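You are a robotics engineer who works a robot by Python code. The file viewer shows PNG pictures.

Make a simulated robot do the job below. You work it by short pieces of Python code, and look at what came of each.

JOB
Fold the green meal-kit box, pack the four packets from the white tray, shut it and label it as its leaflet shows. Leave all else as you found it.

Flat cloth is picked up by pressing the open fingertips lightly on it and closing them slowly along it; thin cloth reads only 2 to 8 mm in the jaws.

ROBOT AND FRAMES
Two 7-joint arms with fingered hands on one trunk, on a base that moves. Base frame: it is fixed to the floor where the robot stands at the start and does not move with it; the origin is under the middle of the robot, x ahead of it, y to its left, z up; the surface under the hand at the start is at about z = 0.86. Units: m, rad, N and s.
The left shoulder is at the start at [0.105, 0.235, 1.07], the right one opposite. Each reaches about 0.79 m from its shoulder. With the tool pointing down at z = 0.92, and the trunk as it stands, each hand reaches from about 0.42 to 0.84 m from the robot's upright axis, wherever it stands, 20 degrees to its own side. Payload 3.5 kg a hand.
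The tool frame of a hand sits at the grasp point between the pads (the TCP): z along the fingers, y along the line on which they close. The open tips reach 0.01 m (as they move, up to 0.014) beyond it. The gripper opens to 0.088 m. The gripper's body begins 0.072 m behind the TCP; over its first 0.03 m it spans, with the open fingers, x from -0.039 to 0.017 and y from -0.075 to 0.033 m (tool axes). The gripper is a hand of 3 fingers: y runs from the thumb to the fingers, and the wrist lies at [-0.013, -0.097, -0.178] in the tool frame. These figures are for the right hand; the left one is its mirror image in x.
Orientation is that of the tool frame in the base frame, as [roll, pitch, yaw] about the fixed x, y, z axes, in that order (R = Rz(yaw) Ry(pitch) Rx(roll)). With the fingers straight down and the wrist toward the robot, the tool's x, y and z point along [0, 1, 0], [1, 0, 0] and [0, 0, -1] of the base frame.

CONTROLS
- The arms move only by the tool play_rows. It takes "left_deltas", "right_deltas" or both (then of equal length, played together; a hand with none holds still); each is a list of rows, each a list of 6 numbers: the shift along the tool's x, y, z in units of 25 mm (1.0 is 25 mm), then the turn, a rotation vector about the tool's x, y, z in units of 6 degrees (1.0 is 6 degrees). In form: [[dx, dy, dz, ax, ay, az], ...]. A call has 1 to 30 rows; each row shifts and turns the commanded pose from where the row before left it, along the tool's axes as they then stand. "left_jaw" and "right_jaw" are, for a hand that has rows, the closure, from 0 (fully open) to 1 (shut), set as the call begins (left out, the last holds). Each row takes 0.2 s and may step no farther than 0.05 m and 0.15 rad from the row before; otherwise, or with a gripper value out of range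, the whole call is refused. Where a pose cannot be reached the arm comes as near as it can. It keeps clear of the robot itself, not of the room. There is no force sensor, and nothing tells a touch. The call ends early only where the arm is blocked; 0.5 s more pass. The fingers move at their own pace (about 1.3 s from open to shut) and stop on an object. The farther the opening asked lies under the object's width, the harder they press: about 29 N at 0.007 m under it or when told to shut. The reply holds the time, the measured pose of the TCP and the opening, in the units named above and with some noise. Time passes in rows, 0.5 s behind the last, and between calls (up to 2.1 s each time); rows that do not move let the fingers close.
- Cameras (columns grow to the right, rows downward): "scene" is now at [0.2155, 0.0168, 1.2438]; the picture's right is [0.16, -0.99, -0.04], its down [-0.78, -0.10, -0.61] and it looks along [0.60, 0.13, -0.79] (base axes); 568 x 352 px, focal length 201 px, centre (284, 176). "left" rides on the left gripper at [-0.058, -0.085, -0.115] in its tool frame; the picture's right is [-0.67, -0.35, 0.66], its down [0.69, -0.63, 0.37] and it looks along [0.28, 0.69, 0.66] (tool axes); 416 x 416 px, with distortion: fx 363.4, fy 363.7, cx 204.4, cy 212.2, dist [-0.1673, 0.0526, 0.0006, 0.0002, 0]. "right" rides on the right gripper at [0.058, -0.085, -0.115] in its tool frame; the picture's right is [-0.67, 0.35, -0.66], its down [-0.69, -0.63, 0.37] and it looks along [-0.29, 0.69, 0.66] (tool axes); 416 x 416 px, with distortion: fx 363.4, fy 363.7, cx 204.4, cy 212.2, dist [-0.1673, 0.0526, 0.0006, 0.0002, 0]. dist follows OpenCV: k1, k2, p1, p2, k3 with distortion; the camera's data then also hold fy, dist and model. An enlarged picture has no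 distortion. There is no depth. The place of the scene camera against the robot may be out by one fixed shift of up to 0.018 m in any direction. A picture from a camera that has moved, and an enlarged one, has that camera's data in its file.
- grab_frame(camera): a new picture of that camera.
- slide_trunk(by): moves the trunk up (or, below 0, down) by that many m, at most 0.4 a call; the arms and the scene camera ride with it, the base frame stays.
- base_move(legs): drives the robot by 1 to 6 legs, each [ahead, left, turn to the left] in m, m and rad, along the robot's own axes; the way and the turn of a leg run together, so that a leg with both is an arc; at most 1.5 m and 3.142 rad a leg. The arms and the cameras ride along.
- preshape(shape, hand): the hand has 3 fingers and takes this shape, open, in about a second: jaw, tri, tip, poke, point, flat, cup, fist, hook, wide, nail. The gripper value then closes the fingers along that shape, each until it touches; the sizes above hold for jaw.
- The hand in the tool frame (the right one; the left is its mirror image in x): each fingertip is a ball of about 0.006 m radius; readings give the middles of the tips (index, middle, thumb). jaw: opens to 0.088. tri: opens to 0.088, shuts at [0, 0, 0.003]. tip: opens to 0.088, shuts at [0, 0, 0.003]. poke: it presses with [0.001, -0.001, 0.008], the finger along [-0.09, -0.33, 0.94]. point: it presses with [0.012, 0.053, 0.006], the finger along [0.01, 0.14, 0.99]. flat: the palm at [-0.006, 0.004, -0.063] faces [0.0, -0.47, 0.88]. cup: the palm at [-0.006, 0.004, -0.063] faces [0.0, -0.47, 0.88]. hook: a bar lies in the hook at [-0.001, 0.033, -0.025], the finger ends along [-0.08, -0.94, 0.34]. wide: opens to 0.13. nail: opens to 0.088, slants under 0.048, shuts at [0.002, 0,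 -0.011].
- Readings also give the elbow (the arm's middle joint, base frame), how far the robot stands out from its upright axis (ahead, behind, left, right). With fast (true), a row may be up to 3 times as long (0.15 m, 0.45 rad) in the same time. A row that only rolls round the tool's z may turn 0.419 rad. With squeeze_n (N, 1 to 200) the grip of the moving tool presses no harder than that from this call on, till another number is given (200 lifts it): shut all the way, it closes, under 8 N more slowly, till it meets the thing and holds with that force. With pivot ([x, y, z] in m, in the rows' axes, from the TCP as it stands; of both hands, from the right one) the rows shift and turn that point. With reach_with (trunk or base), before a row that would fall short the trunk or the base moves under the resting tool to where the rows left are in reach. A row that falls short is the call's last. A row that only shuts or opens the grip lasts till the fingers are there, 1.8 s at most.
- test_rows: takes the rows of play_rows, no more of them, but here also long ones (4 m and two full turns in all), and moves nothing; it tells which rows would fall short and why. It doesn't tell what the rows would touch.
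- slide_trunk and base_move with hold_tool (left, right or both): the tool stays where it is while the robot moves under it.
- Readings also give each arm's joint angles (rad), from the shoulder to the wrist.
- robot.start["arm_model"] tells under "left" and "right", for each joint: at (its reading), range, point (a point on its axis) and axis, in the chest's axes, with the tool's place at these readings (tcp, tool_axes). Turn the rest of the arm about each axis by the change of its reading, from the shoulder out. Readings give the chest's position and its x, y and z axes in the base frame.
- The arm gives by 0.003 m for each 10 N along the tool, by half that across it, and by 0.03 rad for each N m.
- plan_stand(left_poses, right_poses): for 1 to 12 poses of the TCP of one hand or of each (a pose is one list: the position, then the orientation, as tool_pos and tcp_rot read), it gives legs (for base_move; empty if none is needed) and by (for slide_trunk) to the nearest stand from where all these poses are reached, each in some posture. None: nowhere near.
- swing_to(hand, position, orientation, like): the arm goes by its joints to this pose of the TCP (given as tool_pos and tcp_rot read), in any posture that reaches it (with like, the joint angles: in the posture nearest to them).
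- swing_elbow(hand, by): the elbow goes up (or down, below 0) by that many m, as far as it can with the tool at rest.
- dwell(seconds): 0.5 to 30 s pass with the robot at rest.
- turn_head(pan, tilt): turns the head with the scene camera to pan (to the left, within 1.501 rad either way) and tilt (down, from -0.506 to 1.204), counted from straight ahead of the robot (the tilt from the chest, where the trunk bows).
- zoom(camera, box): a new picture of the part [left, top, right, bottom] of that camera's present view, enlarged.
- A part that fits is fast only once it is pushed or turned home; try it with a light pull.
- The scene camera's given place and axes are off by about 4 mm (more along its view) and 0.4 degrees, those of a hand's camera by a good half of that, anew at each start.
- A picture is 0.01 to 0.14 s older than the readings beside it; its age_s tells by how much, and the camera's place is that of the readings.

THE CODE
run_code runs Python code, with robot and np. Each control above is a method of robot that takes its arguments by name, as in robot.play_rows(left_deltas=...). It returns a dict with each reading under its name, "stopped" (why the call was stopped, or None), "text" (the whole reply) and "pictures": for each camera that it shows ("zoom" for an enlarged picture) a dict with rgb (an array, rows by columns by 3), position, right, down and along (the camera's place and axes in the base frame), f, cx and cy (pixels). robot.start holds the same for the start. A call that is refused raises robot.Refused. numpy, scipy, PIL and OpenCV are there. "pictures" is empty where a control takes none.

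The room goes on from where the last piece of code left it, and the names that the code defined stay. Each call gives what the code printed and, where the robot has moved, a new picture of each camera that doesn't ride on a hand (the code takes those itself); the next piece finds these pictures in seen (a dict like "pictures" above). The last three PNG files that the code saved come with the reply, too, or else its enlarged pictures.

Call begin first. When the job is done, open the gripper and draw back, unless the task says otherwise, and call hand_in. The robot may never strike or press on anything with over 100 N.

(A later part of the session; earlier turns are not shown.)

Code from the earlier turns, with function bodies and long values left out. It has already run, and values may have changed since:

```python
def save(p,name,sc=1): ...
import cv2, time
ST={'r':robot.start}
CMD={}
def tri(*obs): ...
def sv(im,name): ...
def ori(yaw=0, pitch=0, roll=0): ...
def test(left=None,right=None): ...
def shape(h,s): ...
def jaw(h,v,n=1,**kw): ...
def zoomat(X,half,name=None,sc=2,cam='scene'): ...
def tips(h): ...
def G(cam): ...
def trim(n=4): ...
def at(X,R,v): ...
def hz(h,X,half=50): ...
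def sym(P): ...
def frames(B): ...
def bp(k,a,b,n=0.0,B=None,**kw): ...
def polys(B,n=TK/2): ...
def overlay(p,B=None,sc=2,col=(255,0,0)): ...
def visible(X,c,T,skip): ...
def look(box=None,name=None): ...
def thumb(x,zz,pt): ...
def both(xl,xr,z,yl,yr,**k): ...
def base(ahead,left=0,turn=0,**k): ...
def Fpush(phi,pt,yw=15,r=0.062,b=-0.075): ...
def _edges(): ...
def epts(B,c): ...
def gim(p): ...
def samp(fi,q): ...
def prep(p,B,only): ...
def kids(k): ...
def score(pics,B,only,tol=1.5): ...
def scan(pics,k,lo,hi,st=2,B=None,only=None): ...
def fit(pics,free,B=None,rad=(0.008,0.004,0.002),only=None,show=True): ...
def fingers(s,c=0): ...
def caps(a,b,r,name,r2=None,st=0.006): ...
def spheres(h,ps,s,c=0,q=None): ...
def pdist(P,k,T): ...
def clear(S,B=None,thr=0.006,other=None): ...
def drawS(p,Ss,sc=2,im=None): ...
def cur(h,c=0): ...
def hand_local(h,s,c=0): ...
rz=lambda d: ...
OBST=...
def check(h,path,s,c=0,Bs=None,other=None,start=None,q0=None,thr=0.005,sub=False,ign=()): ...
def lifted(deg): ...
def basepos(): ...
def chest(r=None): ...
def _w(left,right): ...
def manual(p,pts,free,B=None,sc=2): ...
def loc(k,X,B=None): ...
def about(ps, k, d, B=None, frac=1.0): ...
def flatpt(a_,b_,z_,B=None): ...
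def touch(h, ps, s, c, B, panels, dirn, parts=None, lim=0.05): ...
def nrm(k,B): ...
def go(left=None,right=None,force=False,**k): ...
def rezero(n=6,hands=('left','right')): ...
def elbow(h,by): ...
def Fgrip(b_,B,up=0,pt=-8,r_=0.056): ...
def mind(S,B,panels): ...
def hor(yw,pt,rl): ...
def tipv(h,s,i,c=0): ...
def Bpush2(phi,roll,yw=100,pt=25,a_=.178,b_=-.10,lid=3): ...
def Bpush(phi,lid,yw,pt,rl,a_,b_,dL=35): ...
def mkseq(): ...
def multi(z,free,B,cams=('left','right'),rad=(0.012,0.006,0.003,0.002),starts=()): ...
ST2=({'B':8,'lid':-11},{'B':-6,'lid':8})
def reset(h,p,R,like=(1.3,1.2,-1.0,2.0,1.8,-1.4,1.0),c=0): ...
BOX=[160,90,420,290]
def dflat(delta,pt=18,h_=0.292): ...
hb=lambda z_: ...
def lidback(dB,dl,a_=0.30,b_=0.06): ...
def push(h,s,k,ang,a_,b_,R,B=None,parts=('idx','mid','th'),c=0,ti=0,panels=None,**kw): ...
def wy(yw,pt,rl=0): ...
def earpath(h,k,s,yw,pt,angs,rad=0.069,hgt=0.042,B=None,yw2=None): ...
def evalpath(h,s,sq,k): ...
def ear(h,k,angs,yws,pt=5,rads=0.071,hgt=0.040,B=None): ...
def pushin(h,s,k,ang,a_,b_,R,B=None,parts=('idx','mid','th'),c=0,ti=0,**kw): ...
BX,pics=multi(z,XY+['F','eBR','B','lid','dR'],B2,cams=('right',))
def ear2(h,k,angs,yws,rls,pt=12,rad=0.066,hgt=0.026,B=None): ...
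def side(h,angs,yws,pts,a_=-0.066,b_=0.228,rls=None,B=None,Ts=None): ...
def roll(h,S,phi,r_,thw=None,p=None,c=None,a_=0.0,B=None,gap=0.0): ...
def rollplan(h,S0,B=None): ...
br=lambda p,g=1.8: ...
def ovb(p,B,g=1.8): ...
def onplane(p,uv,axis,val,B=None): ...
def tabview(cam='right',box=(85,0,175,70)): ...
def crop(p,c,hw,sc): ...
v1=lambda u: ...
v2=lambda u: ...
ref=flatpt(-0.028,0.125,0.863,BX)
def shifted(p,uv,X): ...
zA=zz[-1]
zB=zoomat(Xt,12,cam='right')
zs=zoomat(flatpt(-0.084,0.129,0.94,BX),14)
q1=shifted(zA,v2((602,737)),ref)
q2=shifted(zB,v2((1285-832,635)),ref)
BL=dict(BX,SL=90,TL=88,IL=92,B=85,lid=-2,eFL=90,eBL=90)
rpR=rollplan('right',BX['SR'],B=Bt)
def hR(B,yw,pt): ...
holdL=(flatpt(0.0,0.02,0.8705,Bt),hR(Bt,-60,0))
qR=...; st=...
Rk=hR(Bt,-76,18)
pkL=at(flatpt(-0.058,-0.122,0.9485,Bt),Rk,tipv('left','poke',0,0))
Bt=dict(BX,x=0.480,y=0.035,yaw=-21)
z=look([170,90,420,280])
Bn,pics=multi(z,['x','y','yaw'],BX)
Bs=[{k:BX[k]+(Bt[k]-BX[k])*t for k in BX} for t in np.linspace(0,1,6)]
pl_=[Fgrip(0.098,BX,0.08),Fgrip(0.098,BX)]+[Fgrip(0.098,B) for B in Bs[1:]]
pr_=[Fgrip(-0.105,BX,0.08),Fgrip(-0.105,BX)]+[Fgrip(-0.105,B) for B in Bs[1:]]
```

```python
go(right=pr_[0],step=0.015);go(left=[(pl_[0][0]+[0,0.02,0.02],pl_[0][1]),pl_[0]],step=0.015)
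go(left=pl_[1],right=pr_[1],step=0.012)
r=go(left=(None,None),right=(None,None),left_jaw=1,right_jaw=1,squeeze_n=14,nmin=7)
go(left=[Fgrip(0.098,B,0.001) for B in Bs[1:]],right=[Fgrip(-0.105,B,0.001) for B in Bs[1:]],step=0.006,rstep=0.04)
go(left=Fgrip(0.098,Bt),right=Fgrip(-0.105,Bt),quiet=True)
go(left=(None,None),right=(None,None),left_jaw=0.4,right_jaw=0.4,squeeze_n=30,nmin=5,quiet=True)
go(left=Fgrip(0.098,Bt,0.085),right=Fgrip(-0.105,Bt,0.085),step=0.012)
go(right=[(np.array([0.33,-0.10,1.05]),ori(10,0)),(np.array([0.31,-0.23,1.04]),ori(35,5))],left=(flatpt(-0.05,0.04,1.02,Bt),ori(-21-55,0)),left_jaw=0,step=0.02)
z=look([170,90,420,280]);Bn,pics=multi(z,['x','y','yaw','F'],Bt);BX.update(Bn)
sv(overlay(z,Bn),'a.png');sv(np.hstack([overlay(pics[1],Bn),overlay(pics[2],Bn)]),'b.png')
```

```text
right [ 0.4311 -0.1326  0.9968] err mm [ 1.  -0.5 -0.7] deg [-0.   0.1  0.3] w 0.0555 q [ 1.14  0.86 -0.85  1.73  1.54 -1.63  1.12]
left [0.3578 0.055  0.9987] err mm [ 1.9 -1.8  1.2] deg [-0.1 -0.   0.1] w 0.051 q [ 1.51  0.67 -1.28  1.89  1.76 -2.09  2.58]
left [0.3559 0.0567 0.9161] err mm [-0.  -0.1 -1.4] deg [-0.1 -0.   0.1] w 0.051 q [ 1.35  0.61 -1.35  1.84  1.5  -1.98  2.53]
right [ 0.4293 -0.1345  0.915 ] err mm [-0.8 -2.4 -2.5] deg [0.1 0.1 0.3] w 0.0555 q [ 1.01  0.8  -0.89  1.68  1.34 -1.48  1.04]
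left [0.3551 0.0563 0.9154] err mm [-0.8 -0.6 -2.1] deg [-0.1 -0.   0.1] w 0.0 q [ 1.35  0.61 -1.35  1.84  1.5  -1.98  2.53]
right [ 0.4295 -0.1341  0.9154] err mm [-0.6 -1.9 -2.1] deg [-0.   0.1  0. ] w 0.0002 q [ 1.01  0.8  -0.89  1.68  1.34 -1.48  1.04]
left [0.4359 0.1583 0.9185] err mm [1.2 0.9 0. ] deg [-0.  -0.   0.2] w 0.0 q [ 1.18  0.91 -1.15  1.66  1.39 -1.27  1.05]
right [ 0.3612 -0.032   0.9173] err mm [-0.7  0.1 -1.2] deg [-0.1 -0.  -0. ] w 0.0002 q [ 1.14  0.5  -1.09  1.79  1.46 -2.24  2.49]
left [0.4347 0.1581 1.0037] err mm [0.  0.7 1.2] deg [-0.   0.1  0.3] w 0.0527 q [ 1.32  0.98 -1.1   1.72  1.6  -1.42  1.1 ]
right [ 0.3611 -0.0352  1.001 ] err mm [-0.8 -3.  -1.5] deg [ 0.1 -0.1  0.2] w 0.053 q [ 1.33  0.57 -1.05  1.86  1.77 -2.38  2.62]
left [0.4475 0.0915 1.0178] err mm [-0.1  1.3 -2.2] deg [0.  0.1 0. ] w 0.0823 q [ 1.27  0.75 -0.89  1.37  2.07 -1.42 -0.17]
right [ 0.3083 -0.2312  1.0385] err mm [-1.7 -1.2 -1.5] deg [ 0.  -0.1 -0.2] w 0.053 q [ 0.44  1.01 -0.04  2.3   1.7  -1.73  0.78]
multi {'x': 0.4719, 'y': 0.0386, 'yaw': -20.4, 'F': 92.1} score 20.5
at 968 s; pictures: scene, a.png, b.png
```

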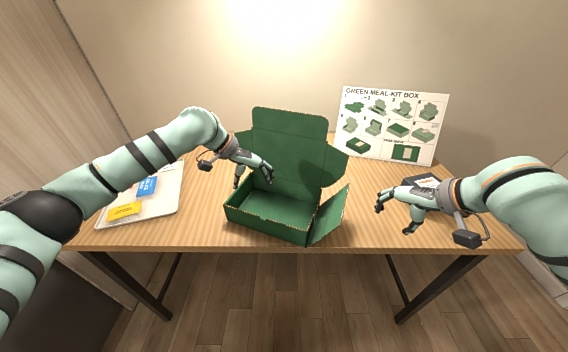

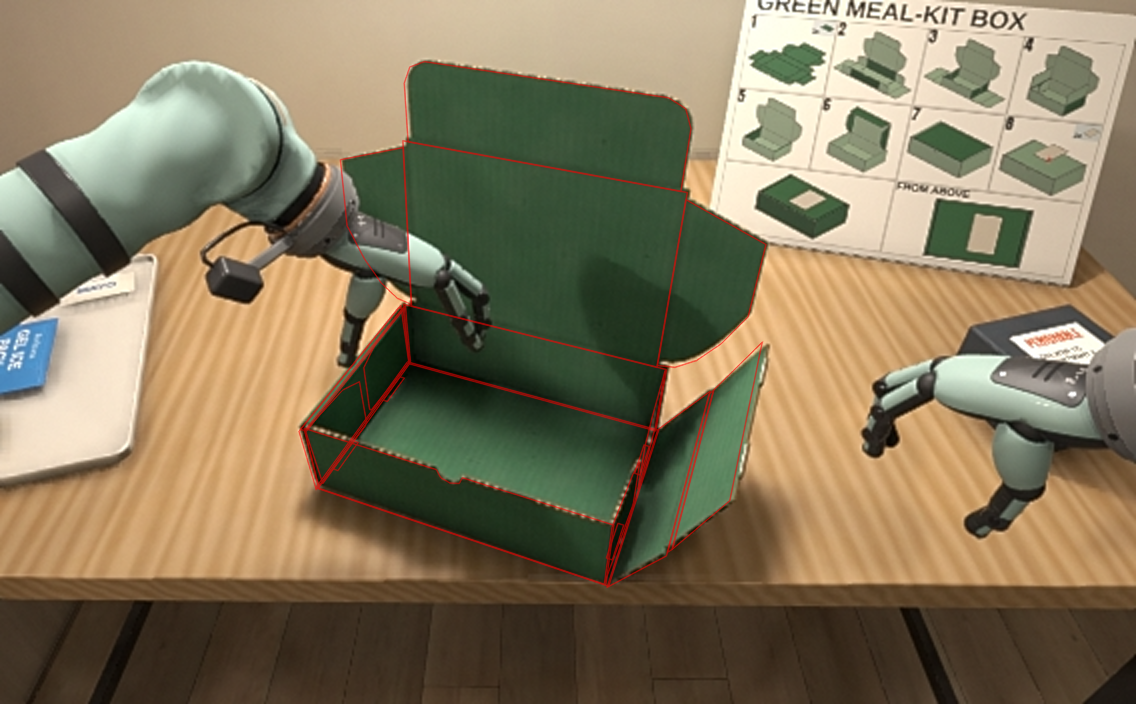

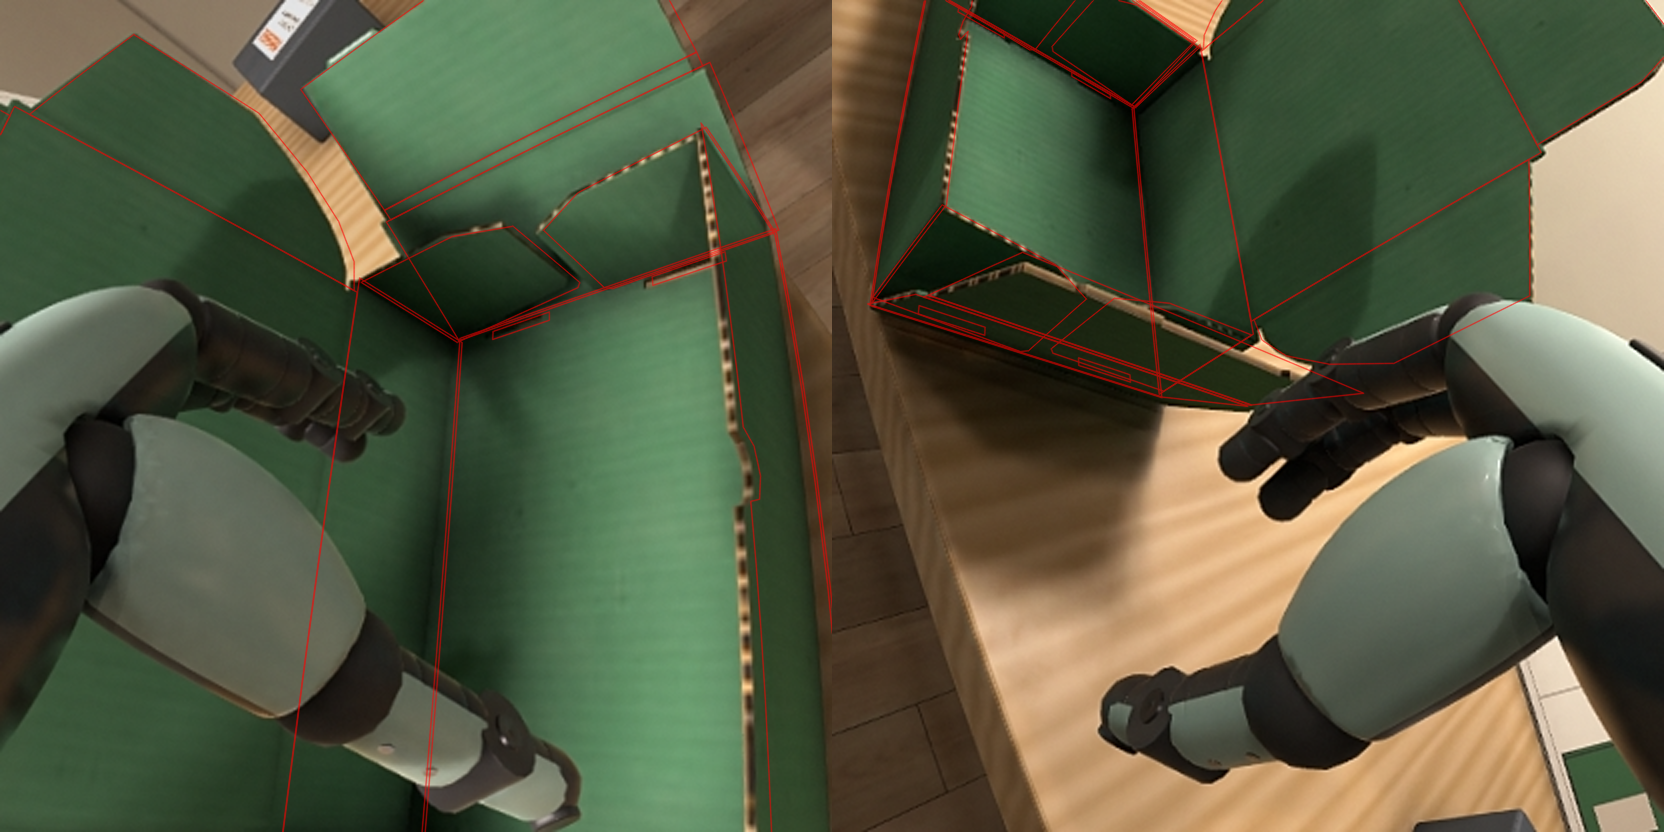

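```python
go(left=(CMD['left'][0]+[-0.05,0,0.0],None),right=(CMD['right'][0]+[-0.04,-0.03,0],ori(50,10)),right_jaw=0.35)
base(0.06,0.02)
z=look(BOX);Bn,pics=multi(z,['x','y','yaw'],dict(BX,F=90.3));Bn=fit(pics,['SR','IR'],Bn);BX.update(Bn)
hold=(flatpt(0.0,0.02,0.8705,BX),wy(-60,0))
check('left',[(hold[0]+[0,0,0.12],hold[1]),hold],'jaw',0,BX,sub=True,thr=0.012)
go(left=(hold[0]+[0,0,0.12],hold[1]));go(left=(hold[0]+[0,0,0.01],hold[1]));go(left=(hold[0]+[0,0,-0.009],hold[1]),step=0.006)
z=look(BOX);Bn,pics=multi(z,['x','y','yaw'],BX);BX.update(Bn)
rp=rollplan('right',BX['SR']);oth=cur('left')
p0,R0=rp[0][0];pre=[(p0+wy(0,0).apply([-0.04,0,-0.03]),wy(85,35)),(p0+wy(0,0).apply([-0.03,0,0]),R0)]
q=check('right',pre,'jaw',0.35,BX,other=oth,sub=True,thr=0.02);st=pre[-1]
for ps,Bq,c,p in rp:
    print(Bq['SR'],2*Bq['TR'],'c',c,'p %.0f'%p,np.round(ps[0],3),end=' ');q=check('right',[ps],'jaw',c,Bq,other=oth,q0=q,start=st,thr=0.02,ign=(':IR',':SR',':TR','eFR','eBR'));st=ps
print(test(right=pre+[s[0] for s in rp]))
sv(overlay(z),'a.png');sv(np.hstack([overlay(pics[1]),overlay(pics[2])]),'b.png')
```

```text
left [0.3996 0.0919 1.0186] err mm [ 1.9  1.6 -1.4] deg [0. 0. 0.] w 0.0823 q [ 1.21  0.86 -0.9   1.63  2.01 -1.36 -0.03]
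right [ 0.2712 -0.2603  1.0392] err mm [ 1.2 -0.3 -0.8] deg [ 0.5 -0.   0.1] w 0.0569 q [ 0.2   0.97  0.24  2.29  1.96 -1.68  0.32]
base at [-0.052   0.0287] 0.004 None
multi {'x': 0.4753, 'y': 0.0368, 'yaw': -21.2} score 29.3
fit {'SR': 58.4, 'IR': 3.9} n 624 med 0.77
l 0 ok m 0.87 q4 1.37 {}
l 1 ok m 0.91 q4 1.21 {'idx2:base': 12, 'idx3:base': 0, 'mid3:base': -1, 'th3:base': 1, 'idx3:table': 3, 'mid3:table': 2, 'th3:table': 4}
left [0.4844 0.0553 0.9902] err mm [ 1.9 -0.1 -0.3] deg [ 0.1  0.1 -0.1] w 0.0823 q [ 1.26  0.64 -0.93  1.38  1.99 -1.37 -0.17]
left [0.4844 0.0555 0.8791] err mm [ 1.9  0.1 -1.4] deg [ 0.1  0.1 -0.1] w 0.0823 q [ 1.09  0.52 -0.95  1.24  1.84 -1.23 -0.38]
left [0.4826 0.0538 0.8697] err mm [ 0.1 -1.6  8.2] deg [-1.2 -0.6  0.1] w 0.081 q [ 1.06  0.51 -0.94  1.23  1.82 -1.2  -0.43]
multi {'x': 0.4748, 'y': 0.0372, 'yaw': -21.3} score 24.6
r 0 ok m 0.63 q4 1.89 {}
r 1 ok m 0.49 q4 1.64 {}
48.43431917340174 6.0 c 0.35 p 50 [ 0.384 -0.19   0.931] r 0 ok m 0.57 q4 1.66 {}
72 14.0 c 0.35 p 45 [ 0.402 -0.144  0.962] r 0 ok m 0.73 q4 1.78 {}
90 25.0 c 0.35 p 36 [ 0.419 -0.101  0.97 ] r 0 ok m 0.69 q4 1.82 {}
90 45.0 c 0.35 p 35 [ 0.424 -0.087  0.964] r 0 ok m 0.71 q4 1.80 {}
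90 67.0 c 0.35 p 35 [ 0.429 -0.075  0.95 ] r 0 ok m 0.69 q4 1.77 {}
90 88.0 c 0.35 p 35 [ 0.432 -0.068  0.934] r 0 ok m 0.66 q4 1.73 {}
90 105.0 c 0.41000000000000003 p 25 [ 0.432 -0.067  0.927] r 0 ok m 0.72 q4 1.74 {}
90 120.0 c 0.47000000000000003 p 16 [ 0.432 -0.068  0.92 ] r 0 ok m 0.76 q4 1.74 {}
90 135.0 c 0.55 p 7 [ 0.431 -0.07   0.914] r 0 ok m 0.79 q4 1.73 {}
90 148.0 c 0.63 p 1 [ 0.43  -0.073  0.908] r 0 ok m 0.80 q4 1.71 {}
90 160.0 c 0.72 p -3 [ 0.429 -0.076  0.903] r 0 ok m 0.82 q4 1.69 {}
90 170.0 c 0.8 p -6 [ 0.427 -0.079  0.9  ] r 0 ok m 0.83 q4 1.68 {}
90 180.0 c 0.89 p -7 [ 0.426 -0.082  0.897] r 0 ok m 0.83 q4 1.68 {}
every row is in reach
right fingertips at the last pose, as now bent (base frame): [[0.532, 0.015, 0.889], [0.543, 0.007, 0.89], [0.493, -0.041, 0.898]]
at 983 s; pictures: scene, a.png, b.png
```

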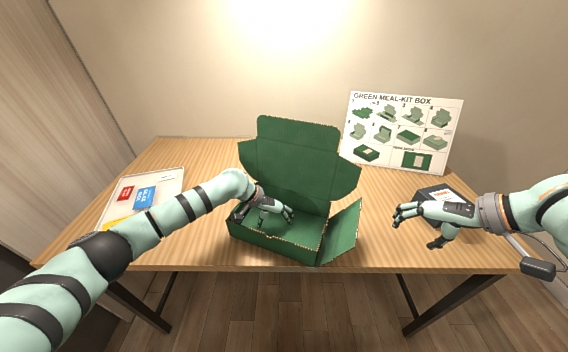

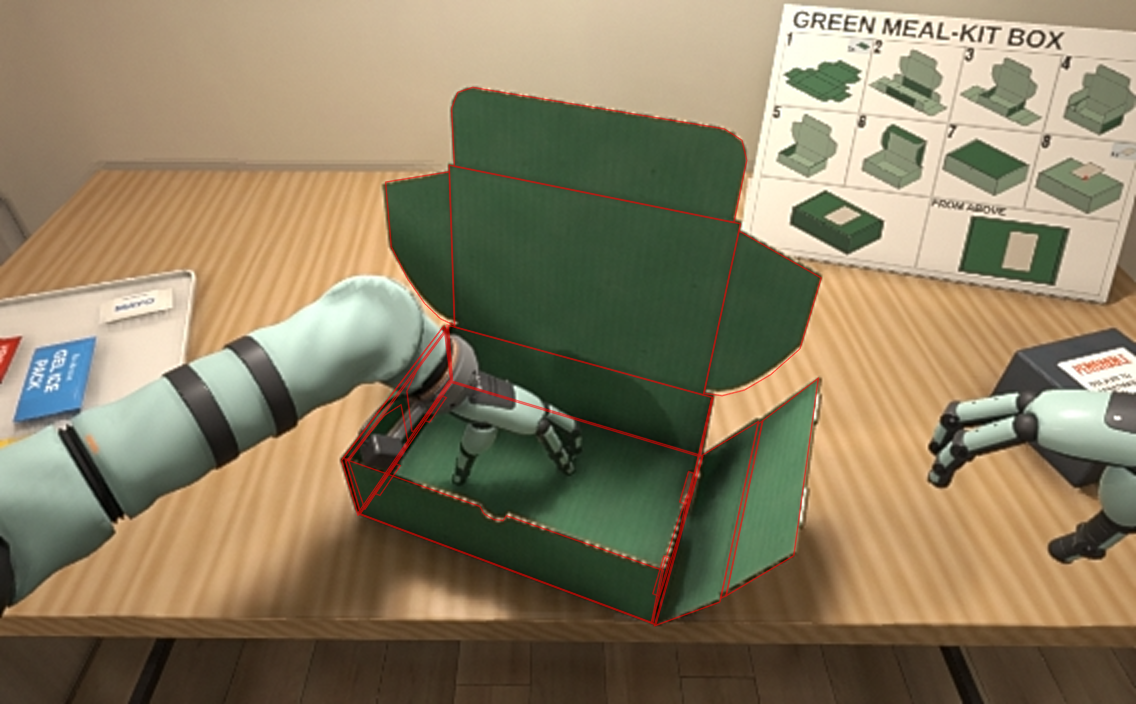

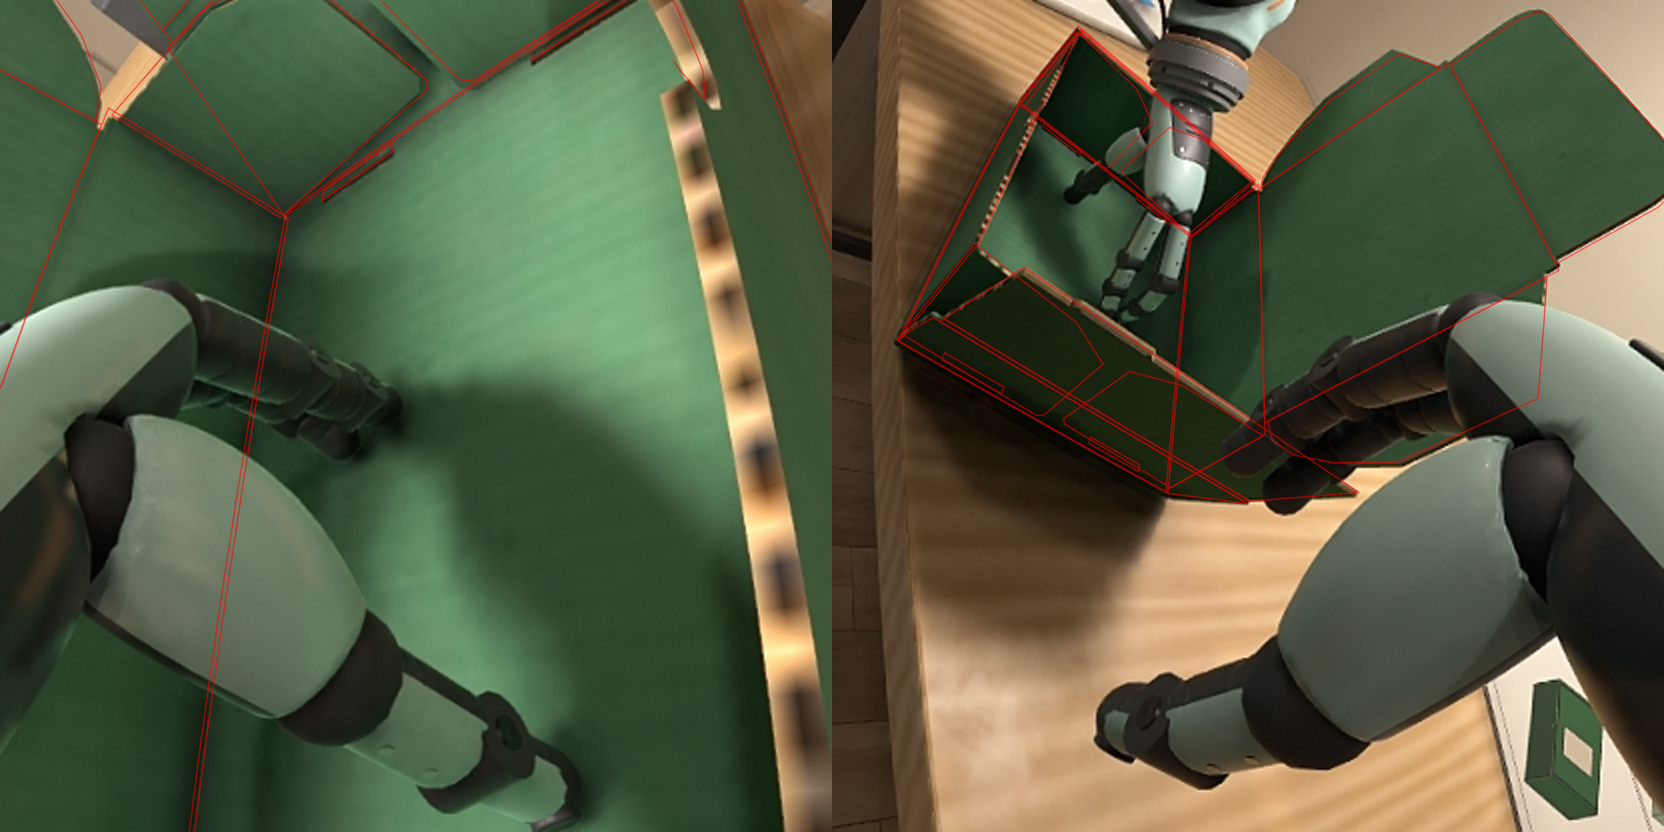

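```python
go(right=pre+[rp[0][0]],step=0.015)
go(right=[s[0] for s in rp[1:4]],step=0.007,rstep=0.05)
z=look(BOX);Bn=fit(z,['x','y','yaw'],rp[3][1])
if abs(Bn['yaw']-BX['yaw'])<1.2 and abs(Bn['y']-BX['y'])<0.003:
    go(right=[s[0] for s in rp[4:6]],step=0.005,rstep=0.05)
    ps,Bq,c,p=rp[6];go(right=ps,right_jaw=c,step=0.004,rstep=0.06,nmin=2,squeeze_n=30)
z=look(BOX);pr=G('right');pl=G('left');Bn=rp[6][1];sv(overlay(z,Bn),'a.png');sv(np.hstack([overlay(pl,Bn),overlay(pr,Bn)]),'b.png')
sv(cv2.resize(br(zoomat(flatpt(-0.084,-0.10,0.94,BX),24),1.3),None,fx=2,fy=2),'c.png')
```

```text
right [ 0.3865 -0.1909  0.9298] err mm [ 2.  -1.  -1.4] deg [-0.  -0.2  0.1] w 0.0569 q [ 0.19  0.34  0.29  1.67  2.29 -1.69 -0.77]
right [ 0.4249 -0.0888  0.9643] err mm [ 0.5 -1.6  0.7] deg [ 0.2 -0.2 -0.3] w 0.0569 q [ 0.39  0.31  0.04  1.82  1.81 -1.54 -0.41]
fit {'x': 0.475, 'y': 0.0372, 'yaw': -21.3} n 231 med 0.88
right [ 0.4325 -0.069   0.9351] err mm [ 0.7 -0.6  0.7] deg [ 0.3 -0.2 -0.3] w 0.057 q [ 0.38  0.24  0.02  1.74  1.74 -1.51 -0.51]
right [ 0.4322 -0.0691  0.9268] err mm [ 0.  -1.9  0. ] deg [ 0.  -0.1 -0.1] w 0.0488 q [ 0.44  0.29 -0.06  1.77  1.64 -1.59 -0.34]
at 998 s; pictures: scene, a.png, b.png, c.png
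```

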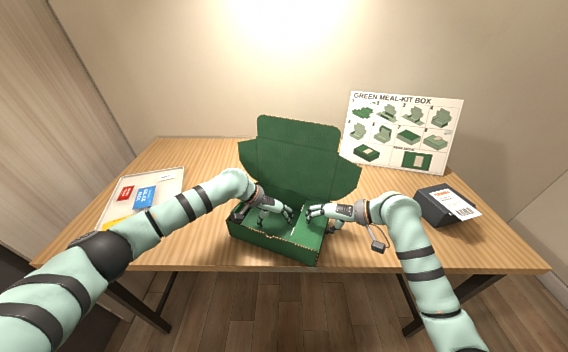

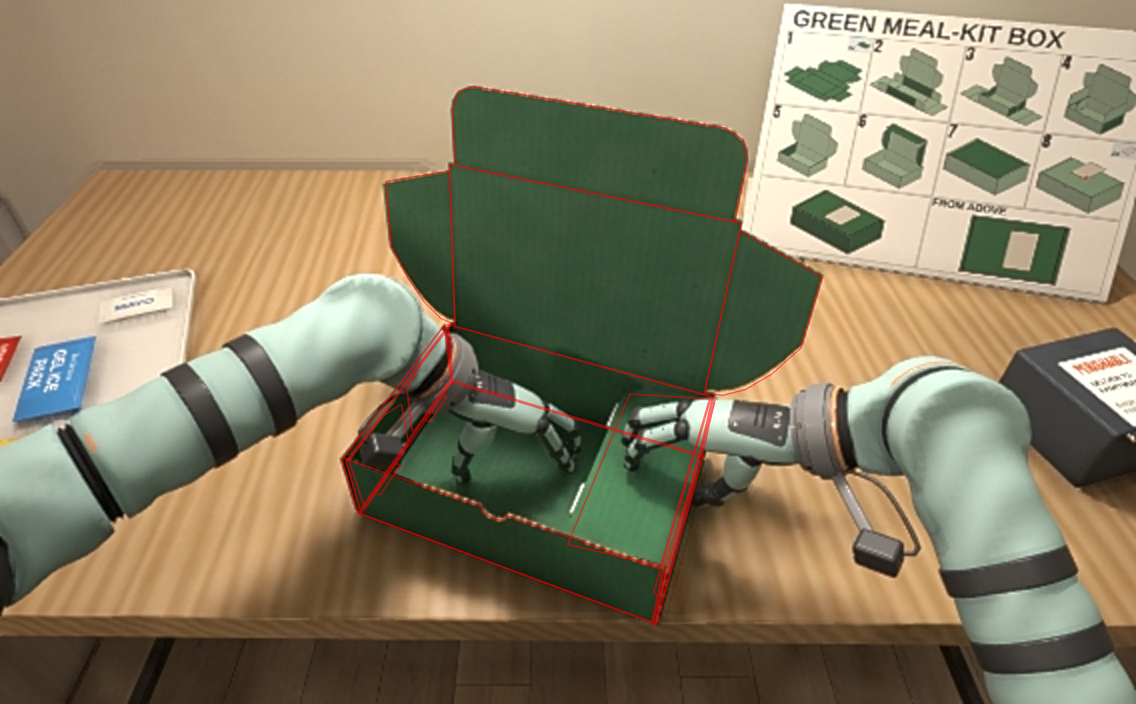

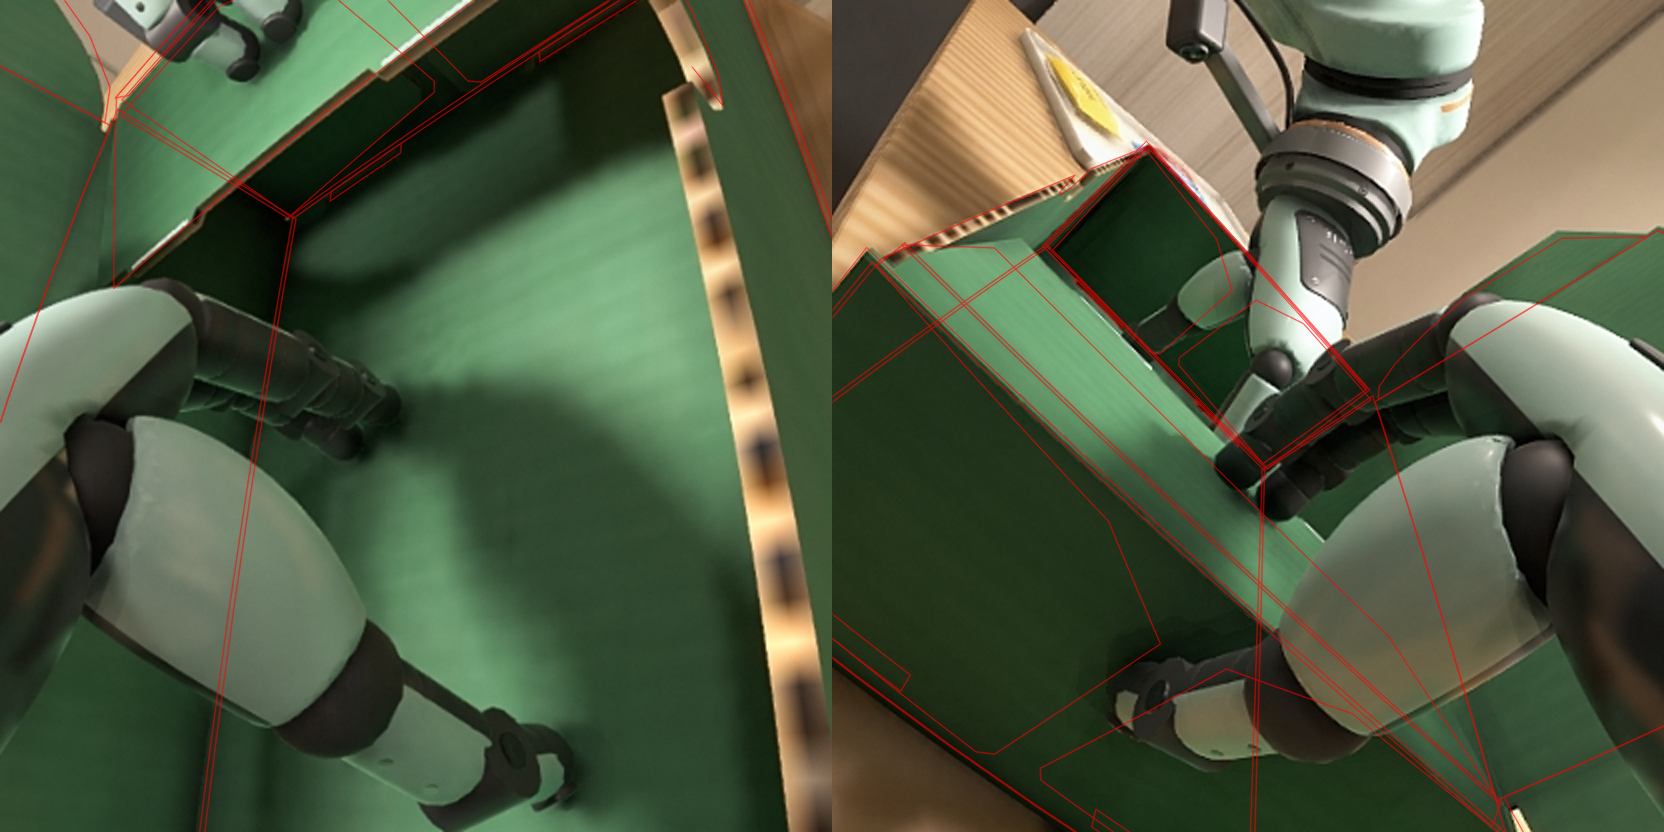

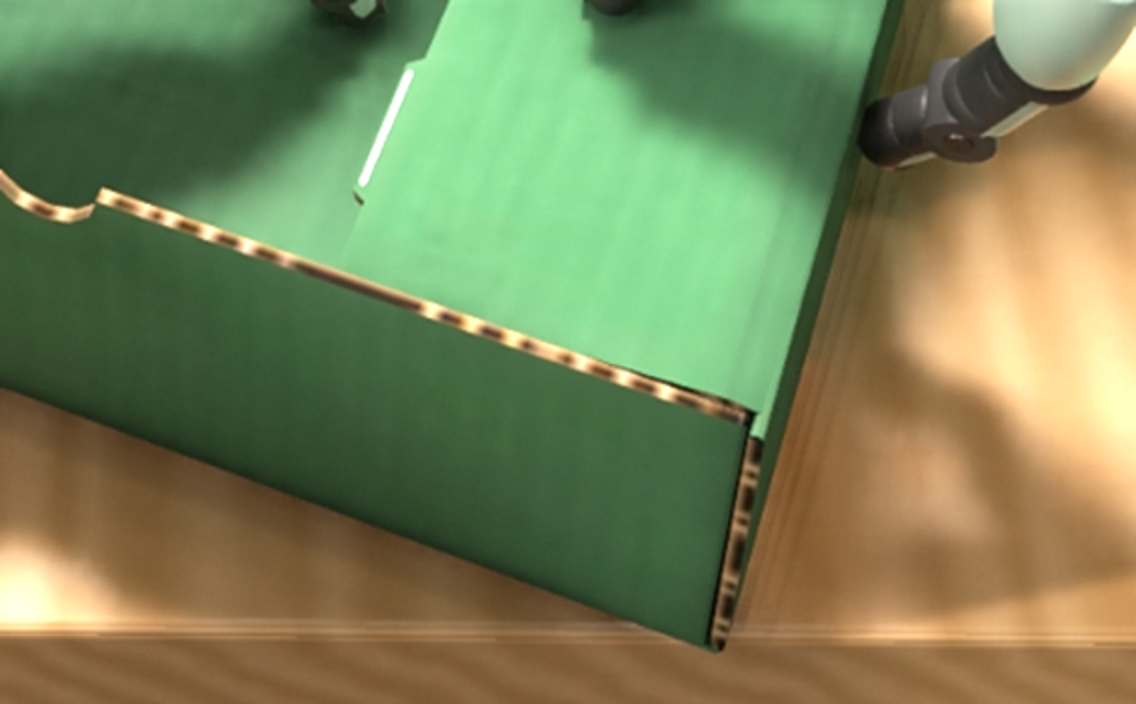

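```python
for ps,Bq,c,p in rp[7:]:
    go(right=ps,right_jaw=c,step=0.004,rstep=0.06,nmin=3)
go(right=(None,None),right_jaw=1.0,squeeze_n=16,nmin=5);print(ST['r']['right_fingertips'])
Xt=flatpt(-0.032,-0.127,0.864,BX);Xt2=flatpt(0.045,-0.127,0.864,BX)
sv(np.hstack([cv2.resize(br(zoomat(Xt,30,cam='left')),None,fx=2,fy=2),cv2.resize(br(zoomat(Xt2,35,cam='left')),None,fx=2,fy=2)]),'a.png')
z=look(BOX);save(z,'b.png',2)
```

```text
right [ 0.4318 -0.0684  0.9209] err mm [-0.  -0.4  0.8] deg [-0.3 -0.4 -0.2] w 0.0435 q [ 0.51  0.34 -0.15  1.77  1.57 -1.66 -0.18]
right [ 0.431  -0.0723  0.9148] err mm [-0.  -2.2  1.2] deg [-0.1 -0.  -0.2] w 0.0399 q [ 0.57  0.38 -0.23  1.75  1.54 -1.75 -0.05]
right [ 0.4316 -0.0741  0.9106] err mm [ 1.6 -1.2  2.7] deg [-0.4 -0.3 -0. ] w 0.0331 q [ 0.62  0.4  -0.29  1.74  1.54 -1.82  0.03]
right [ 0.43   -0.0777  0.9051] err mm [ 1.3 -1.8  1.8] deg [-0.1 -0.3 -0.2] w 0.0259 q [ 0.65  0.4  -0.32  1.71  1.53 -1.88  0.09]
right [ 0.4274 -0.0787  0.904 ] err mm [-0.   0.4  4.2] deg [ 0.  -0.3 -0. ] w 0.0191 q [ 0.67  0.41 -0.34  1.7   1.54 -1.91  0.12]
right [ 0.427  -0.0801  0.9038] err mm [0.9 2.4 6.7] deg [ 0.5 -0.3  0.3] w 0.019 q [ 0.67  0.42 -0.35  1.7   1.55 -1.92  0.12]
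right [ 0.4269 -0.0815  0.9032] err mm [0.8 1.  6.1] deg [ 0.5 -0.3  0.1] w 0.0194 q [ 0.67  0.42 -0.35  1.7   1.55 -1.92  0.12]
[[0.005, 0.0135, 0.002], [-0.0091, 0.0154, 0.002], [-0.0007, -0.014, 0.0024]]
at 1010 s; pictures: scene, a.png, b.png
```

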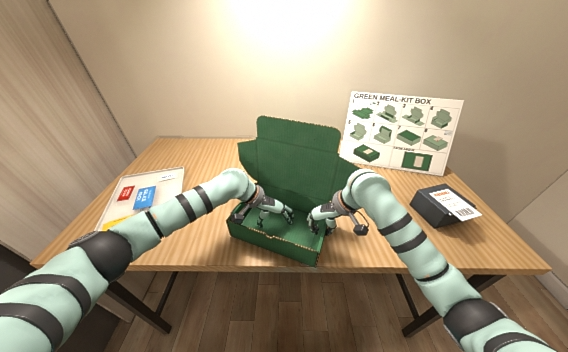

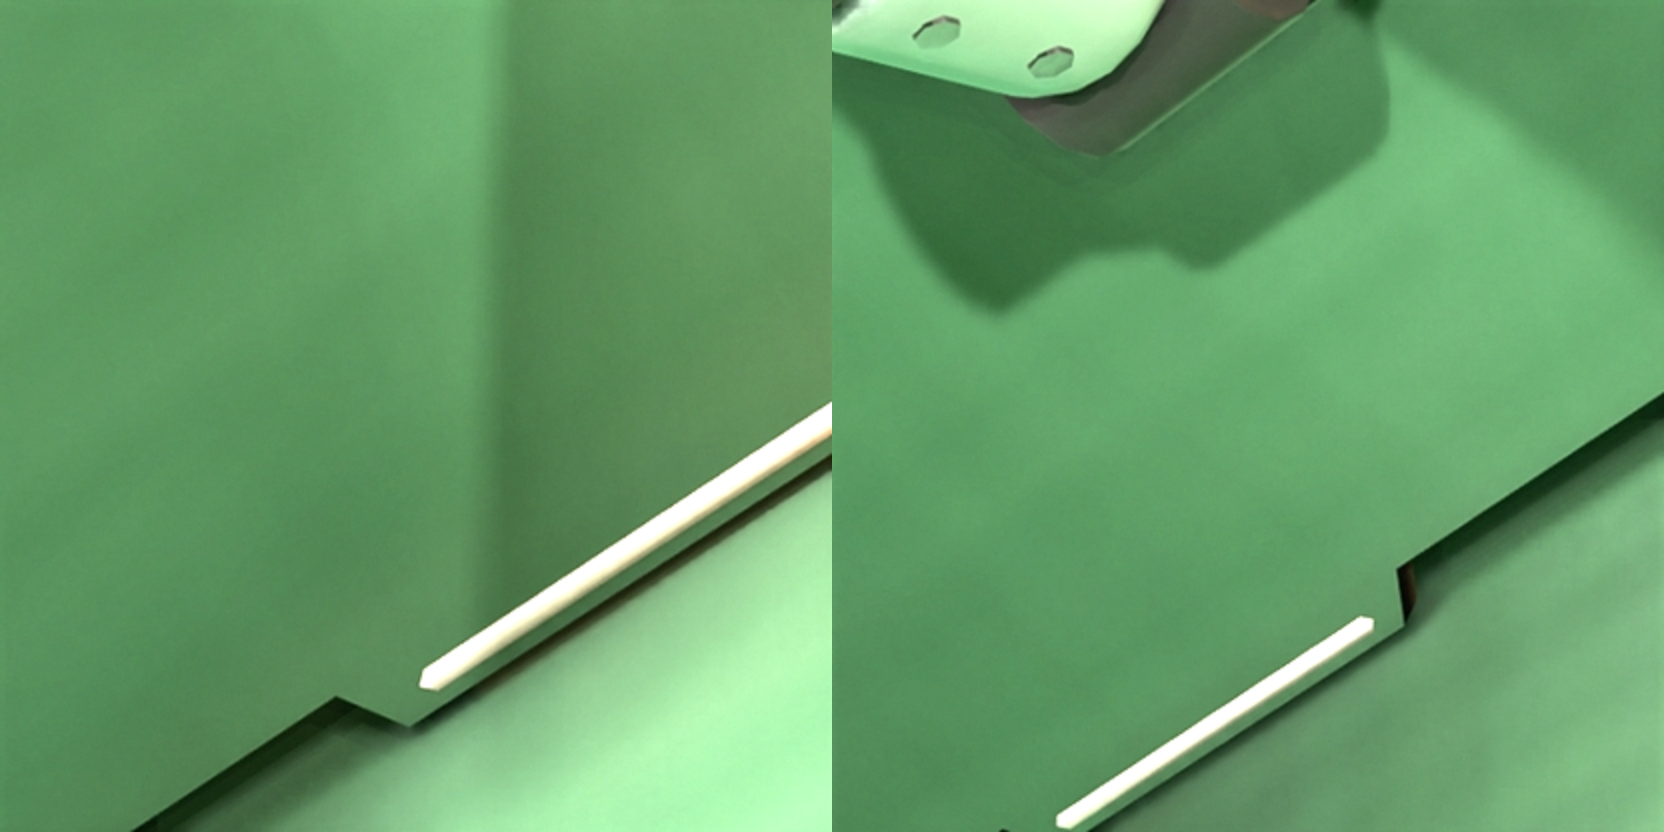

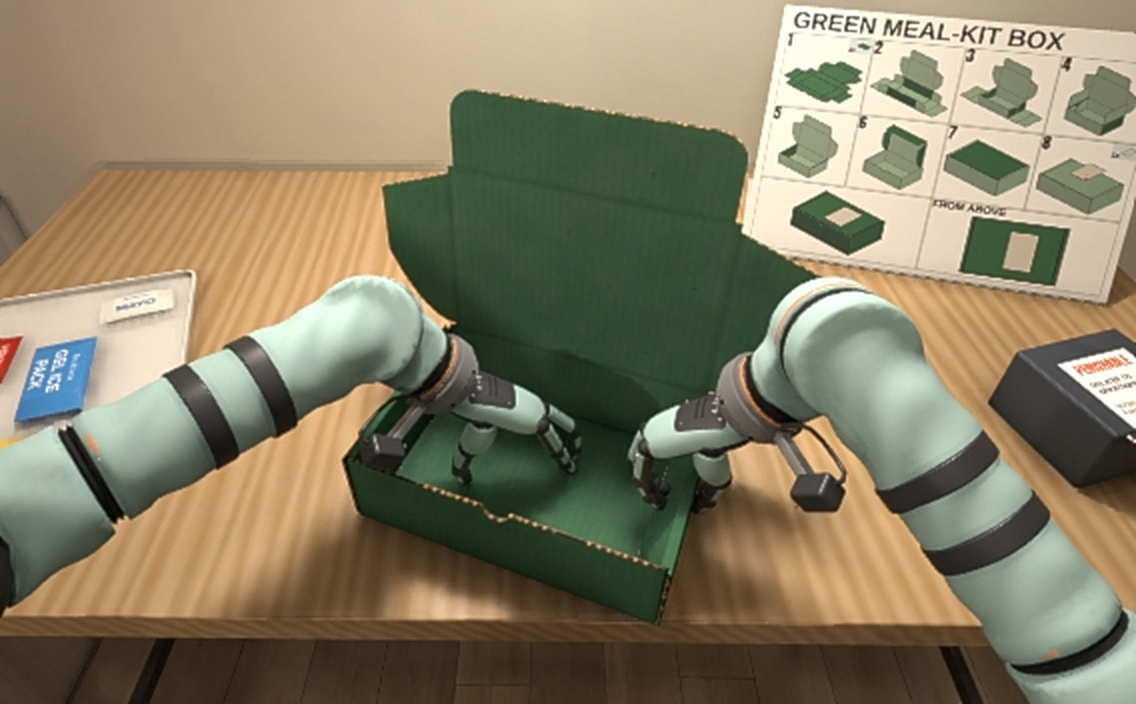

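```python
pR=CMD['right'];ims=[]
go(right=(pR[0]+[0,0,0.006],pR[1]),step=0.003,nmin=3);print(ST['r']['right_fingertips']);ims.append(br(zoomat(Xt2,35,cam='left')))
go(right=(None,None),right_jaw=1.0,squeeze_n=29,nmin=5);print(ST['r']['right_fingertips']);ims.append(br(zoomat(Xt2,35,cam='left')))
sv(cv2.resize(np.hstack(ims),None,fx=2,fy=2),'a.png')
```

```text
right [ 0.4266 -0.0817  0.9054] err mm [0.5 0.8 2.3] deg [ 0.1 -0.2  0.1] w 0.0193 q [ 0.67  0.42 -0.35  1.71  1.56 -1.92  0.13]
[[0.0043, 0.0132, 0.0026], [-0.0091, 0.0154, 0.002], [-0.0007, -0.014, 0.0024]]
right [ 0.4281 -0.0841  0.9031] err mm [ 2.  -1.7  0. ] deg [-0.1 -0.3 -0.3] w 0.0126 q [ 0.67  0.43 -0.35  1.71  1.55 -1.92  0.14]
[[0.0123, 0.0062, 0.0013], [-0.0097, 0.0072, -0.0005], [0.0014, -0.0092, 0.0014]]
at 1014 s; pictures: scene, a.png
```

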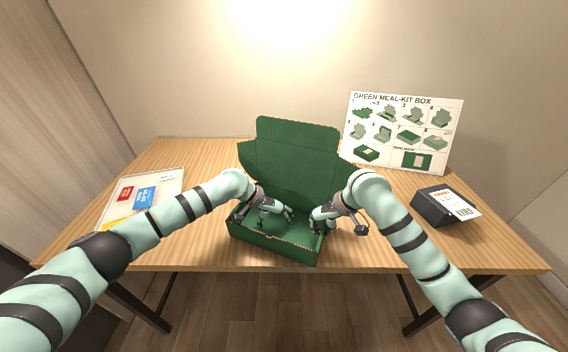

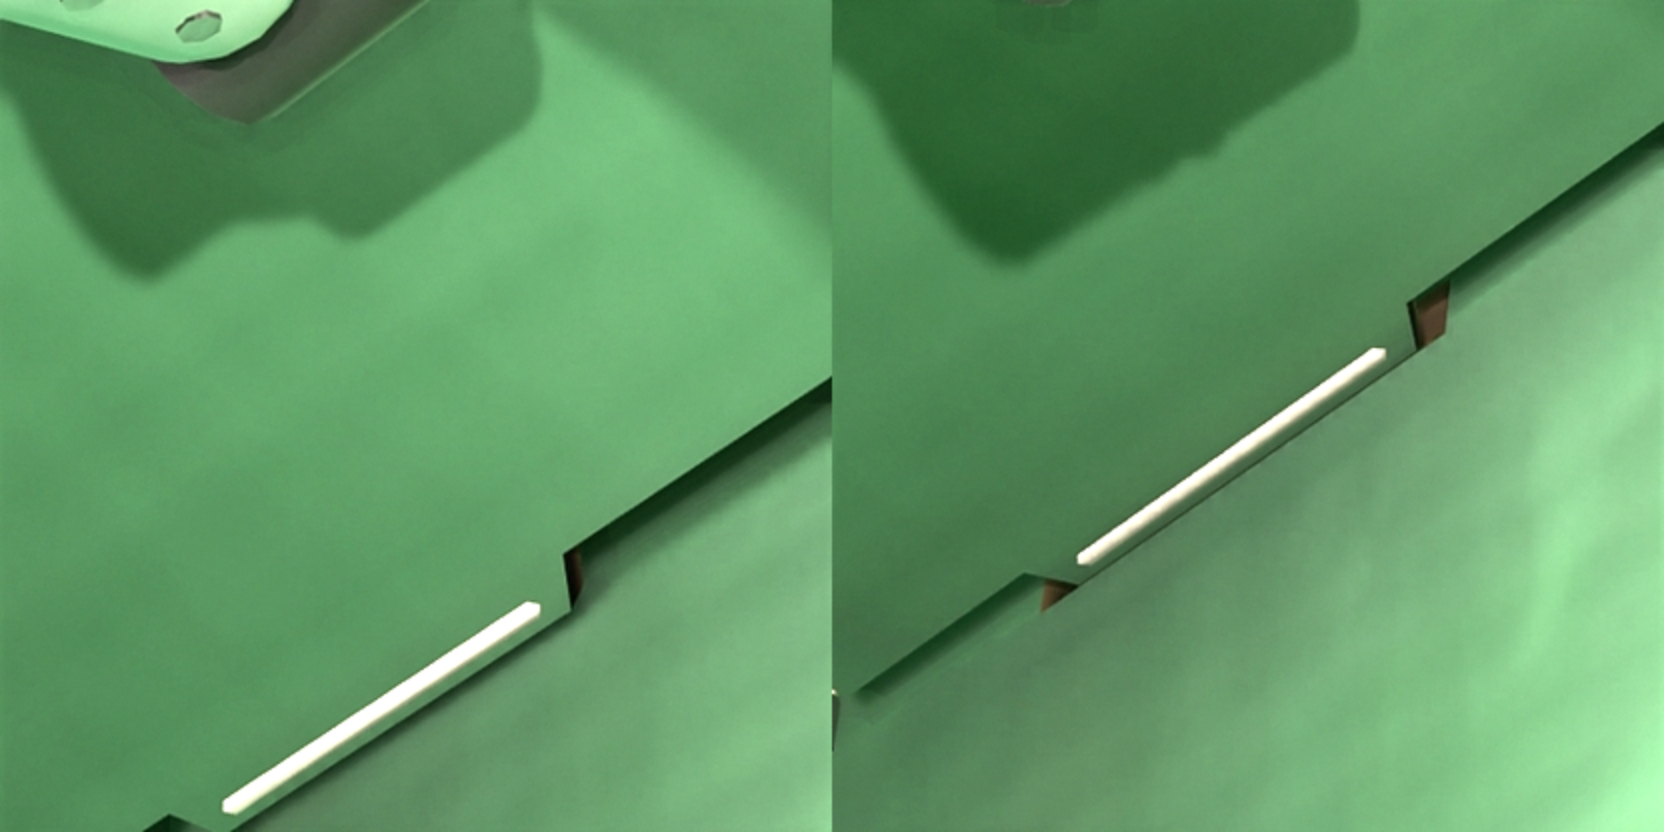

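```python
zA=zoomat(Xt,13,cam='left')
go(right=(pR[0]+[0,0,0.004],pR[1]),right_jaw=1.0,squeeze_n=16,nmin=4)
go(left=(hold[0]+[0,0,0.012],hold[1]),step=0.005)
go(left=(hold[0]+[-0.02,0,0.13],hold[1]))
shape('left','poke')
BR=dict(rp[-1][1],TR=80,IR=100)
z=look(BOX);Bn,pics=multi(z,['x','y','yaw'],BR);BR.update(Bn)
R=hor(BR['yaw']-76,18,0);pk=at(flatpt(-0.058,-0.1217,0.8615+0.081+0.006,BR),R,tipv('left','poke',0,0))
check('left',[(pk[0]+[0,0,0.03],R),pk],'poke',0,BR,other=cur('right',0.9),thr=0.012,sub=True)
go(left=[(pk[0]+[0,0,0.03],R),(pk[0]+[0,0,0.003],R)],step=0.012)
print(loc('base',tips('left')[0],BR))
zB=zoomat(Xt,14,cam='left');Xf=flatpt(-0.058,-0.127,0.943,BR)
sv(np.hstack([cv2.resize(br(zA),None,fx=2,fy=2),cv2.resize(br(zB),None,fx=2,fy=2)]),'a.png');sv(cv2.resize(br(zoomat(Xf,70,cam='right'),1.5),None,fx=1.5,fy=1.5),'b.png')
```

```text
right [ 0.4284 -0.083   0.9039] err mm [ 2.2 -0.5  2.8] deg [-0.1 -0.1  0.1] w 0.0103 q [ 0.67  0.42 -0.35  1.7   1.55 -1.92  0.13]
left [0.4824 0.0549 0.8821] err mm [-0.1 -0.5 -0.4] deg [ 0.2 -0.1 -0.1] w 0.0821 q [ 1.09  0.53 -0.95  1.26  1.83 -1.23 -0.37]
left [0.463  0.0544 1.0003] err mm [ 0.5 -1.1 -0.2] deg [ 0.2 -0.1 -0.1] w 0.0822 q [ 1.25  0.68 -0.93  1.5   1.97 -1.38 -0.09]
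left poke [[-0.0022, -0.0029, 0.0002], [0.007, -0.0017, -0.0373], [-0.0133, 0.0039, -0.0298]] 0.0001
multi {'x': 0.4767, 'y': 0.0389, 'yaw': -20.6} score 13.1
l 0 ok m 0.87 q4 1.59 {'mid1:other': 12}
l 1 ok m 0.85 q4 1.55 {'idx3:eFR': 11, 'idx3:SR': 9, 'idx3:TR': 4, 'idx3:IR': 4}
left [ 0.3812 -0.0526  0.9537] err mm [-0.4  0.8 -0.5] deg [-0.   0.2  0. ] w 0.0001 q [ 1.02  0.46 -0.87  1.57  1.92 -1.17 -0.41]
[-0.0585 -0.1203  0.0906]
at 1025 s; pictures: scene, a.png, b.png
```

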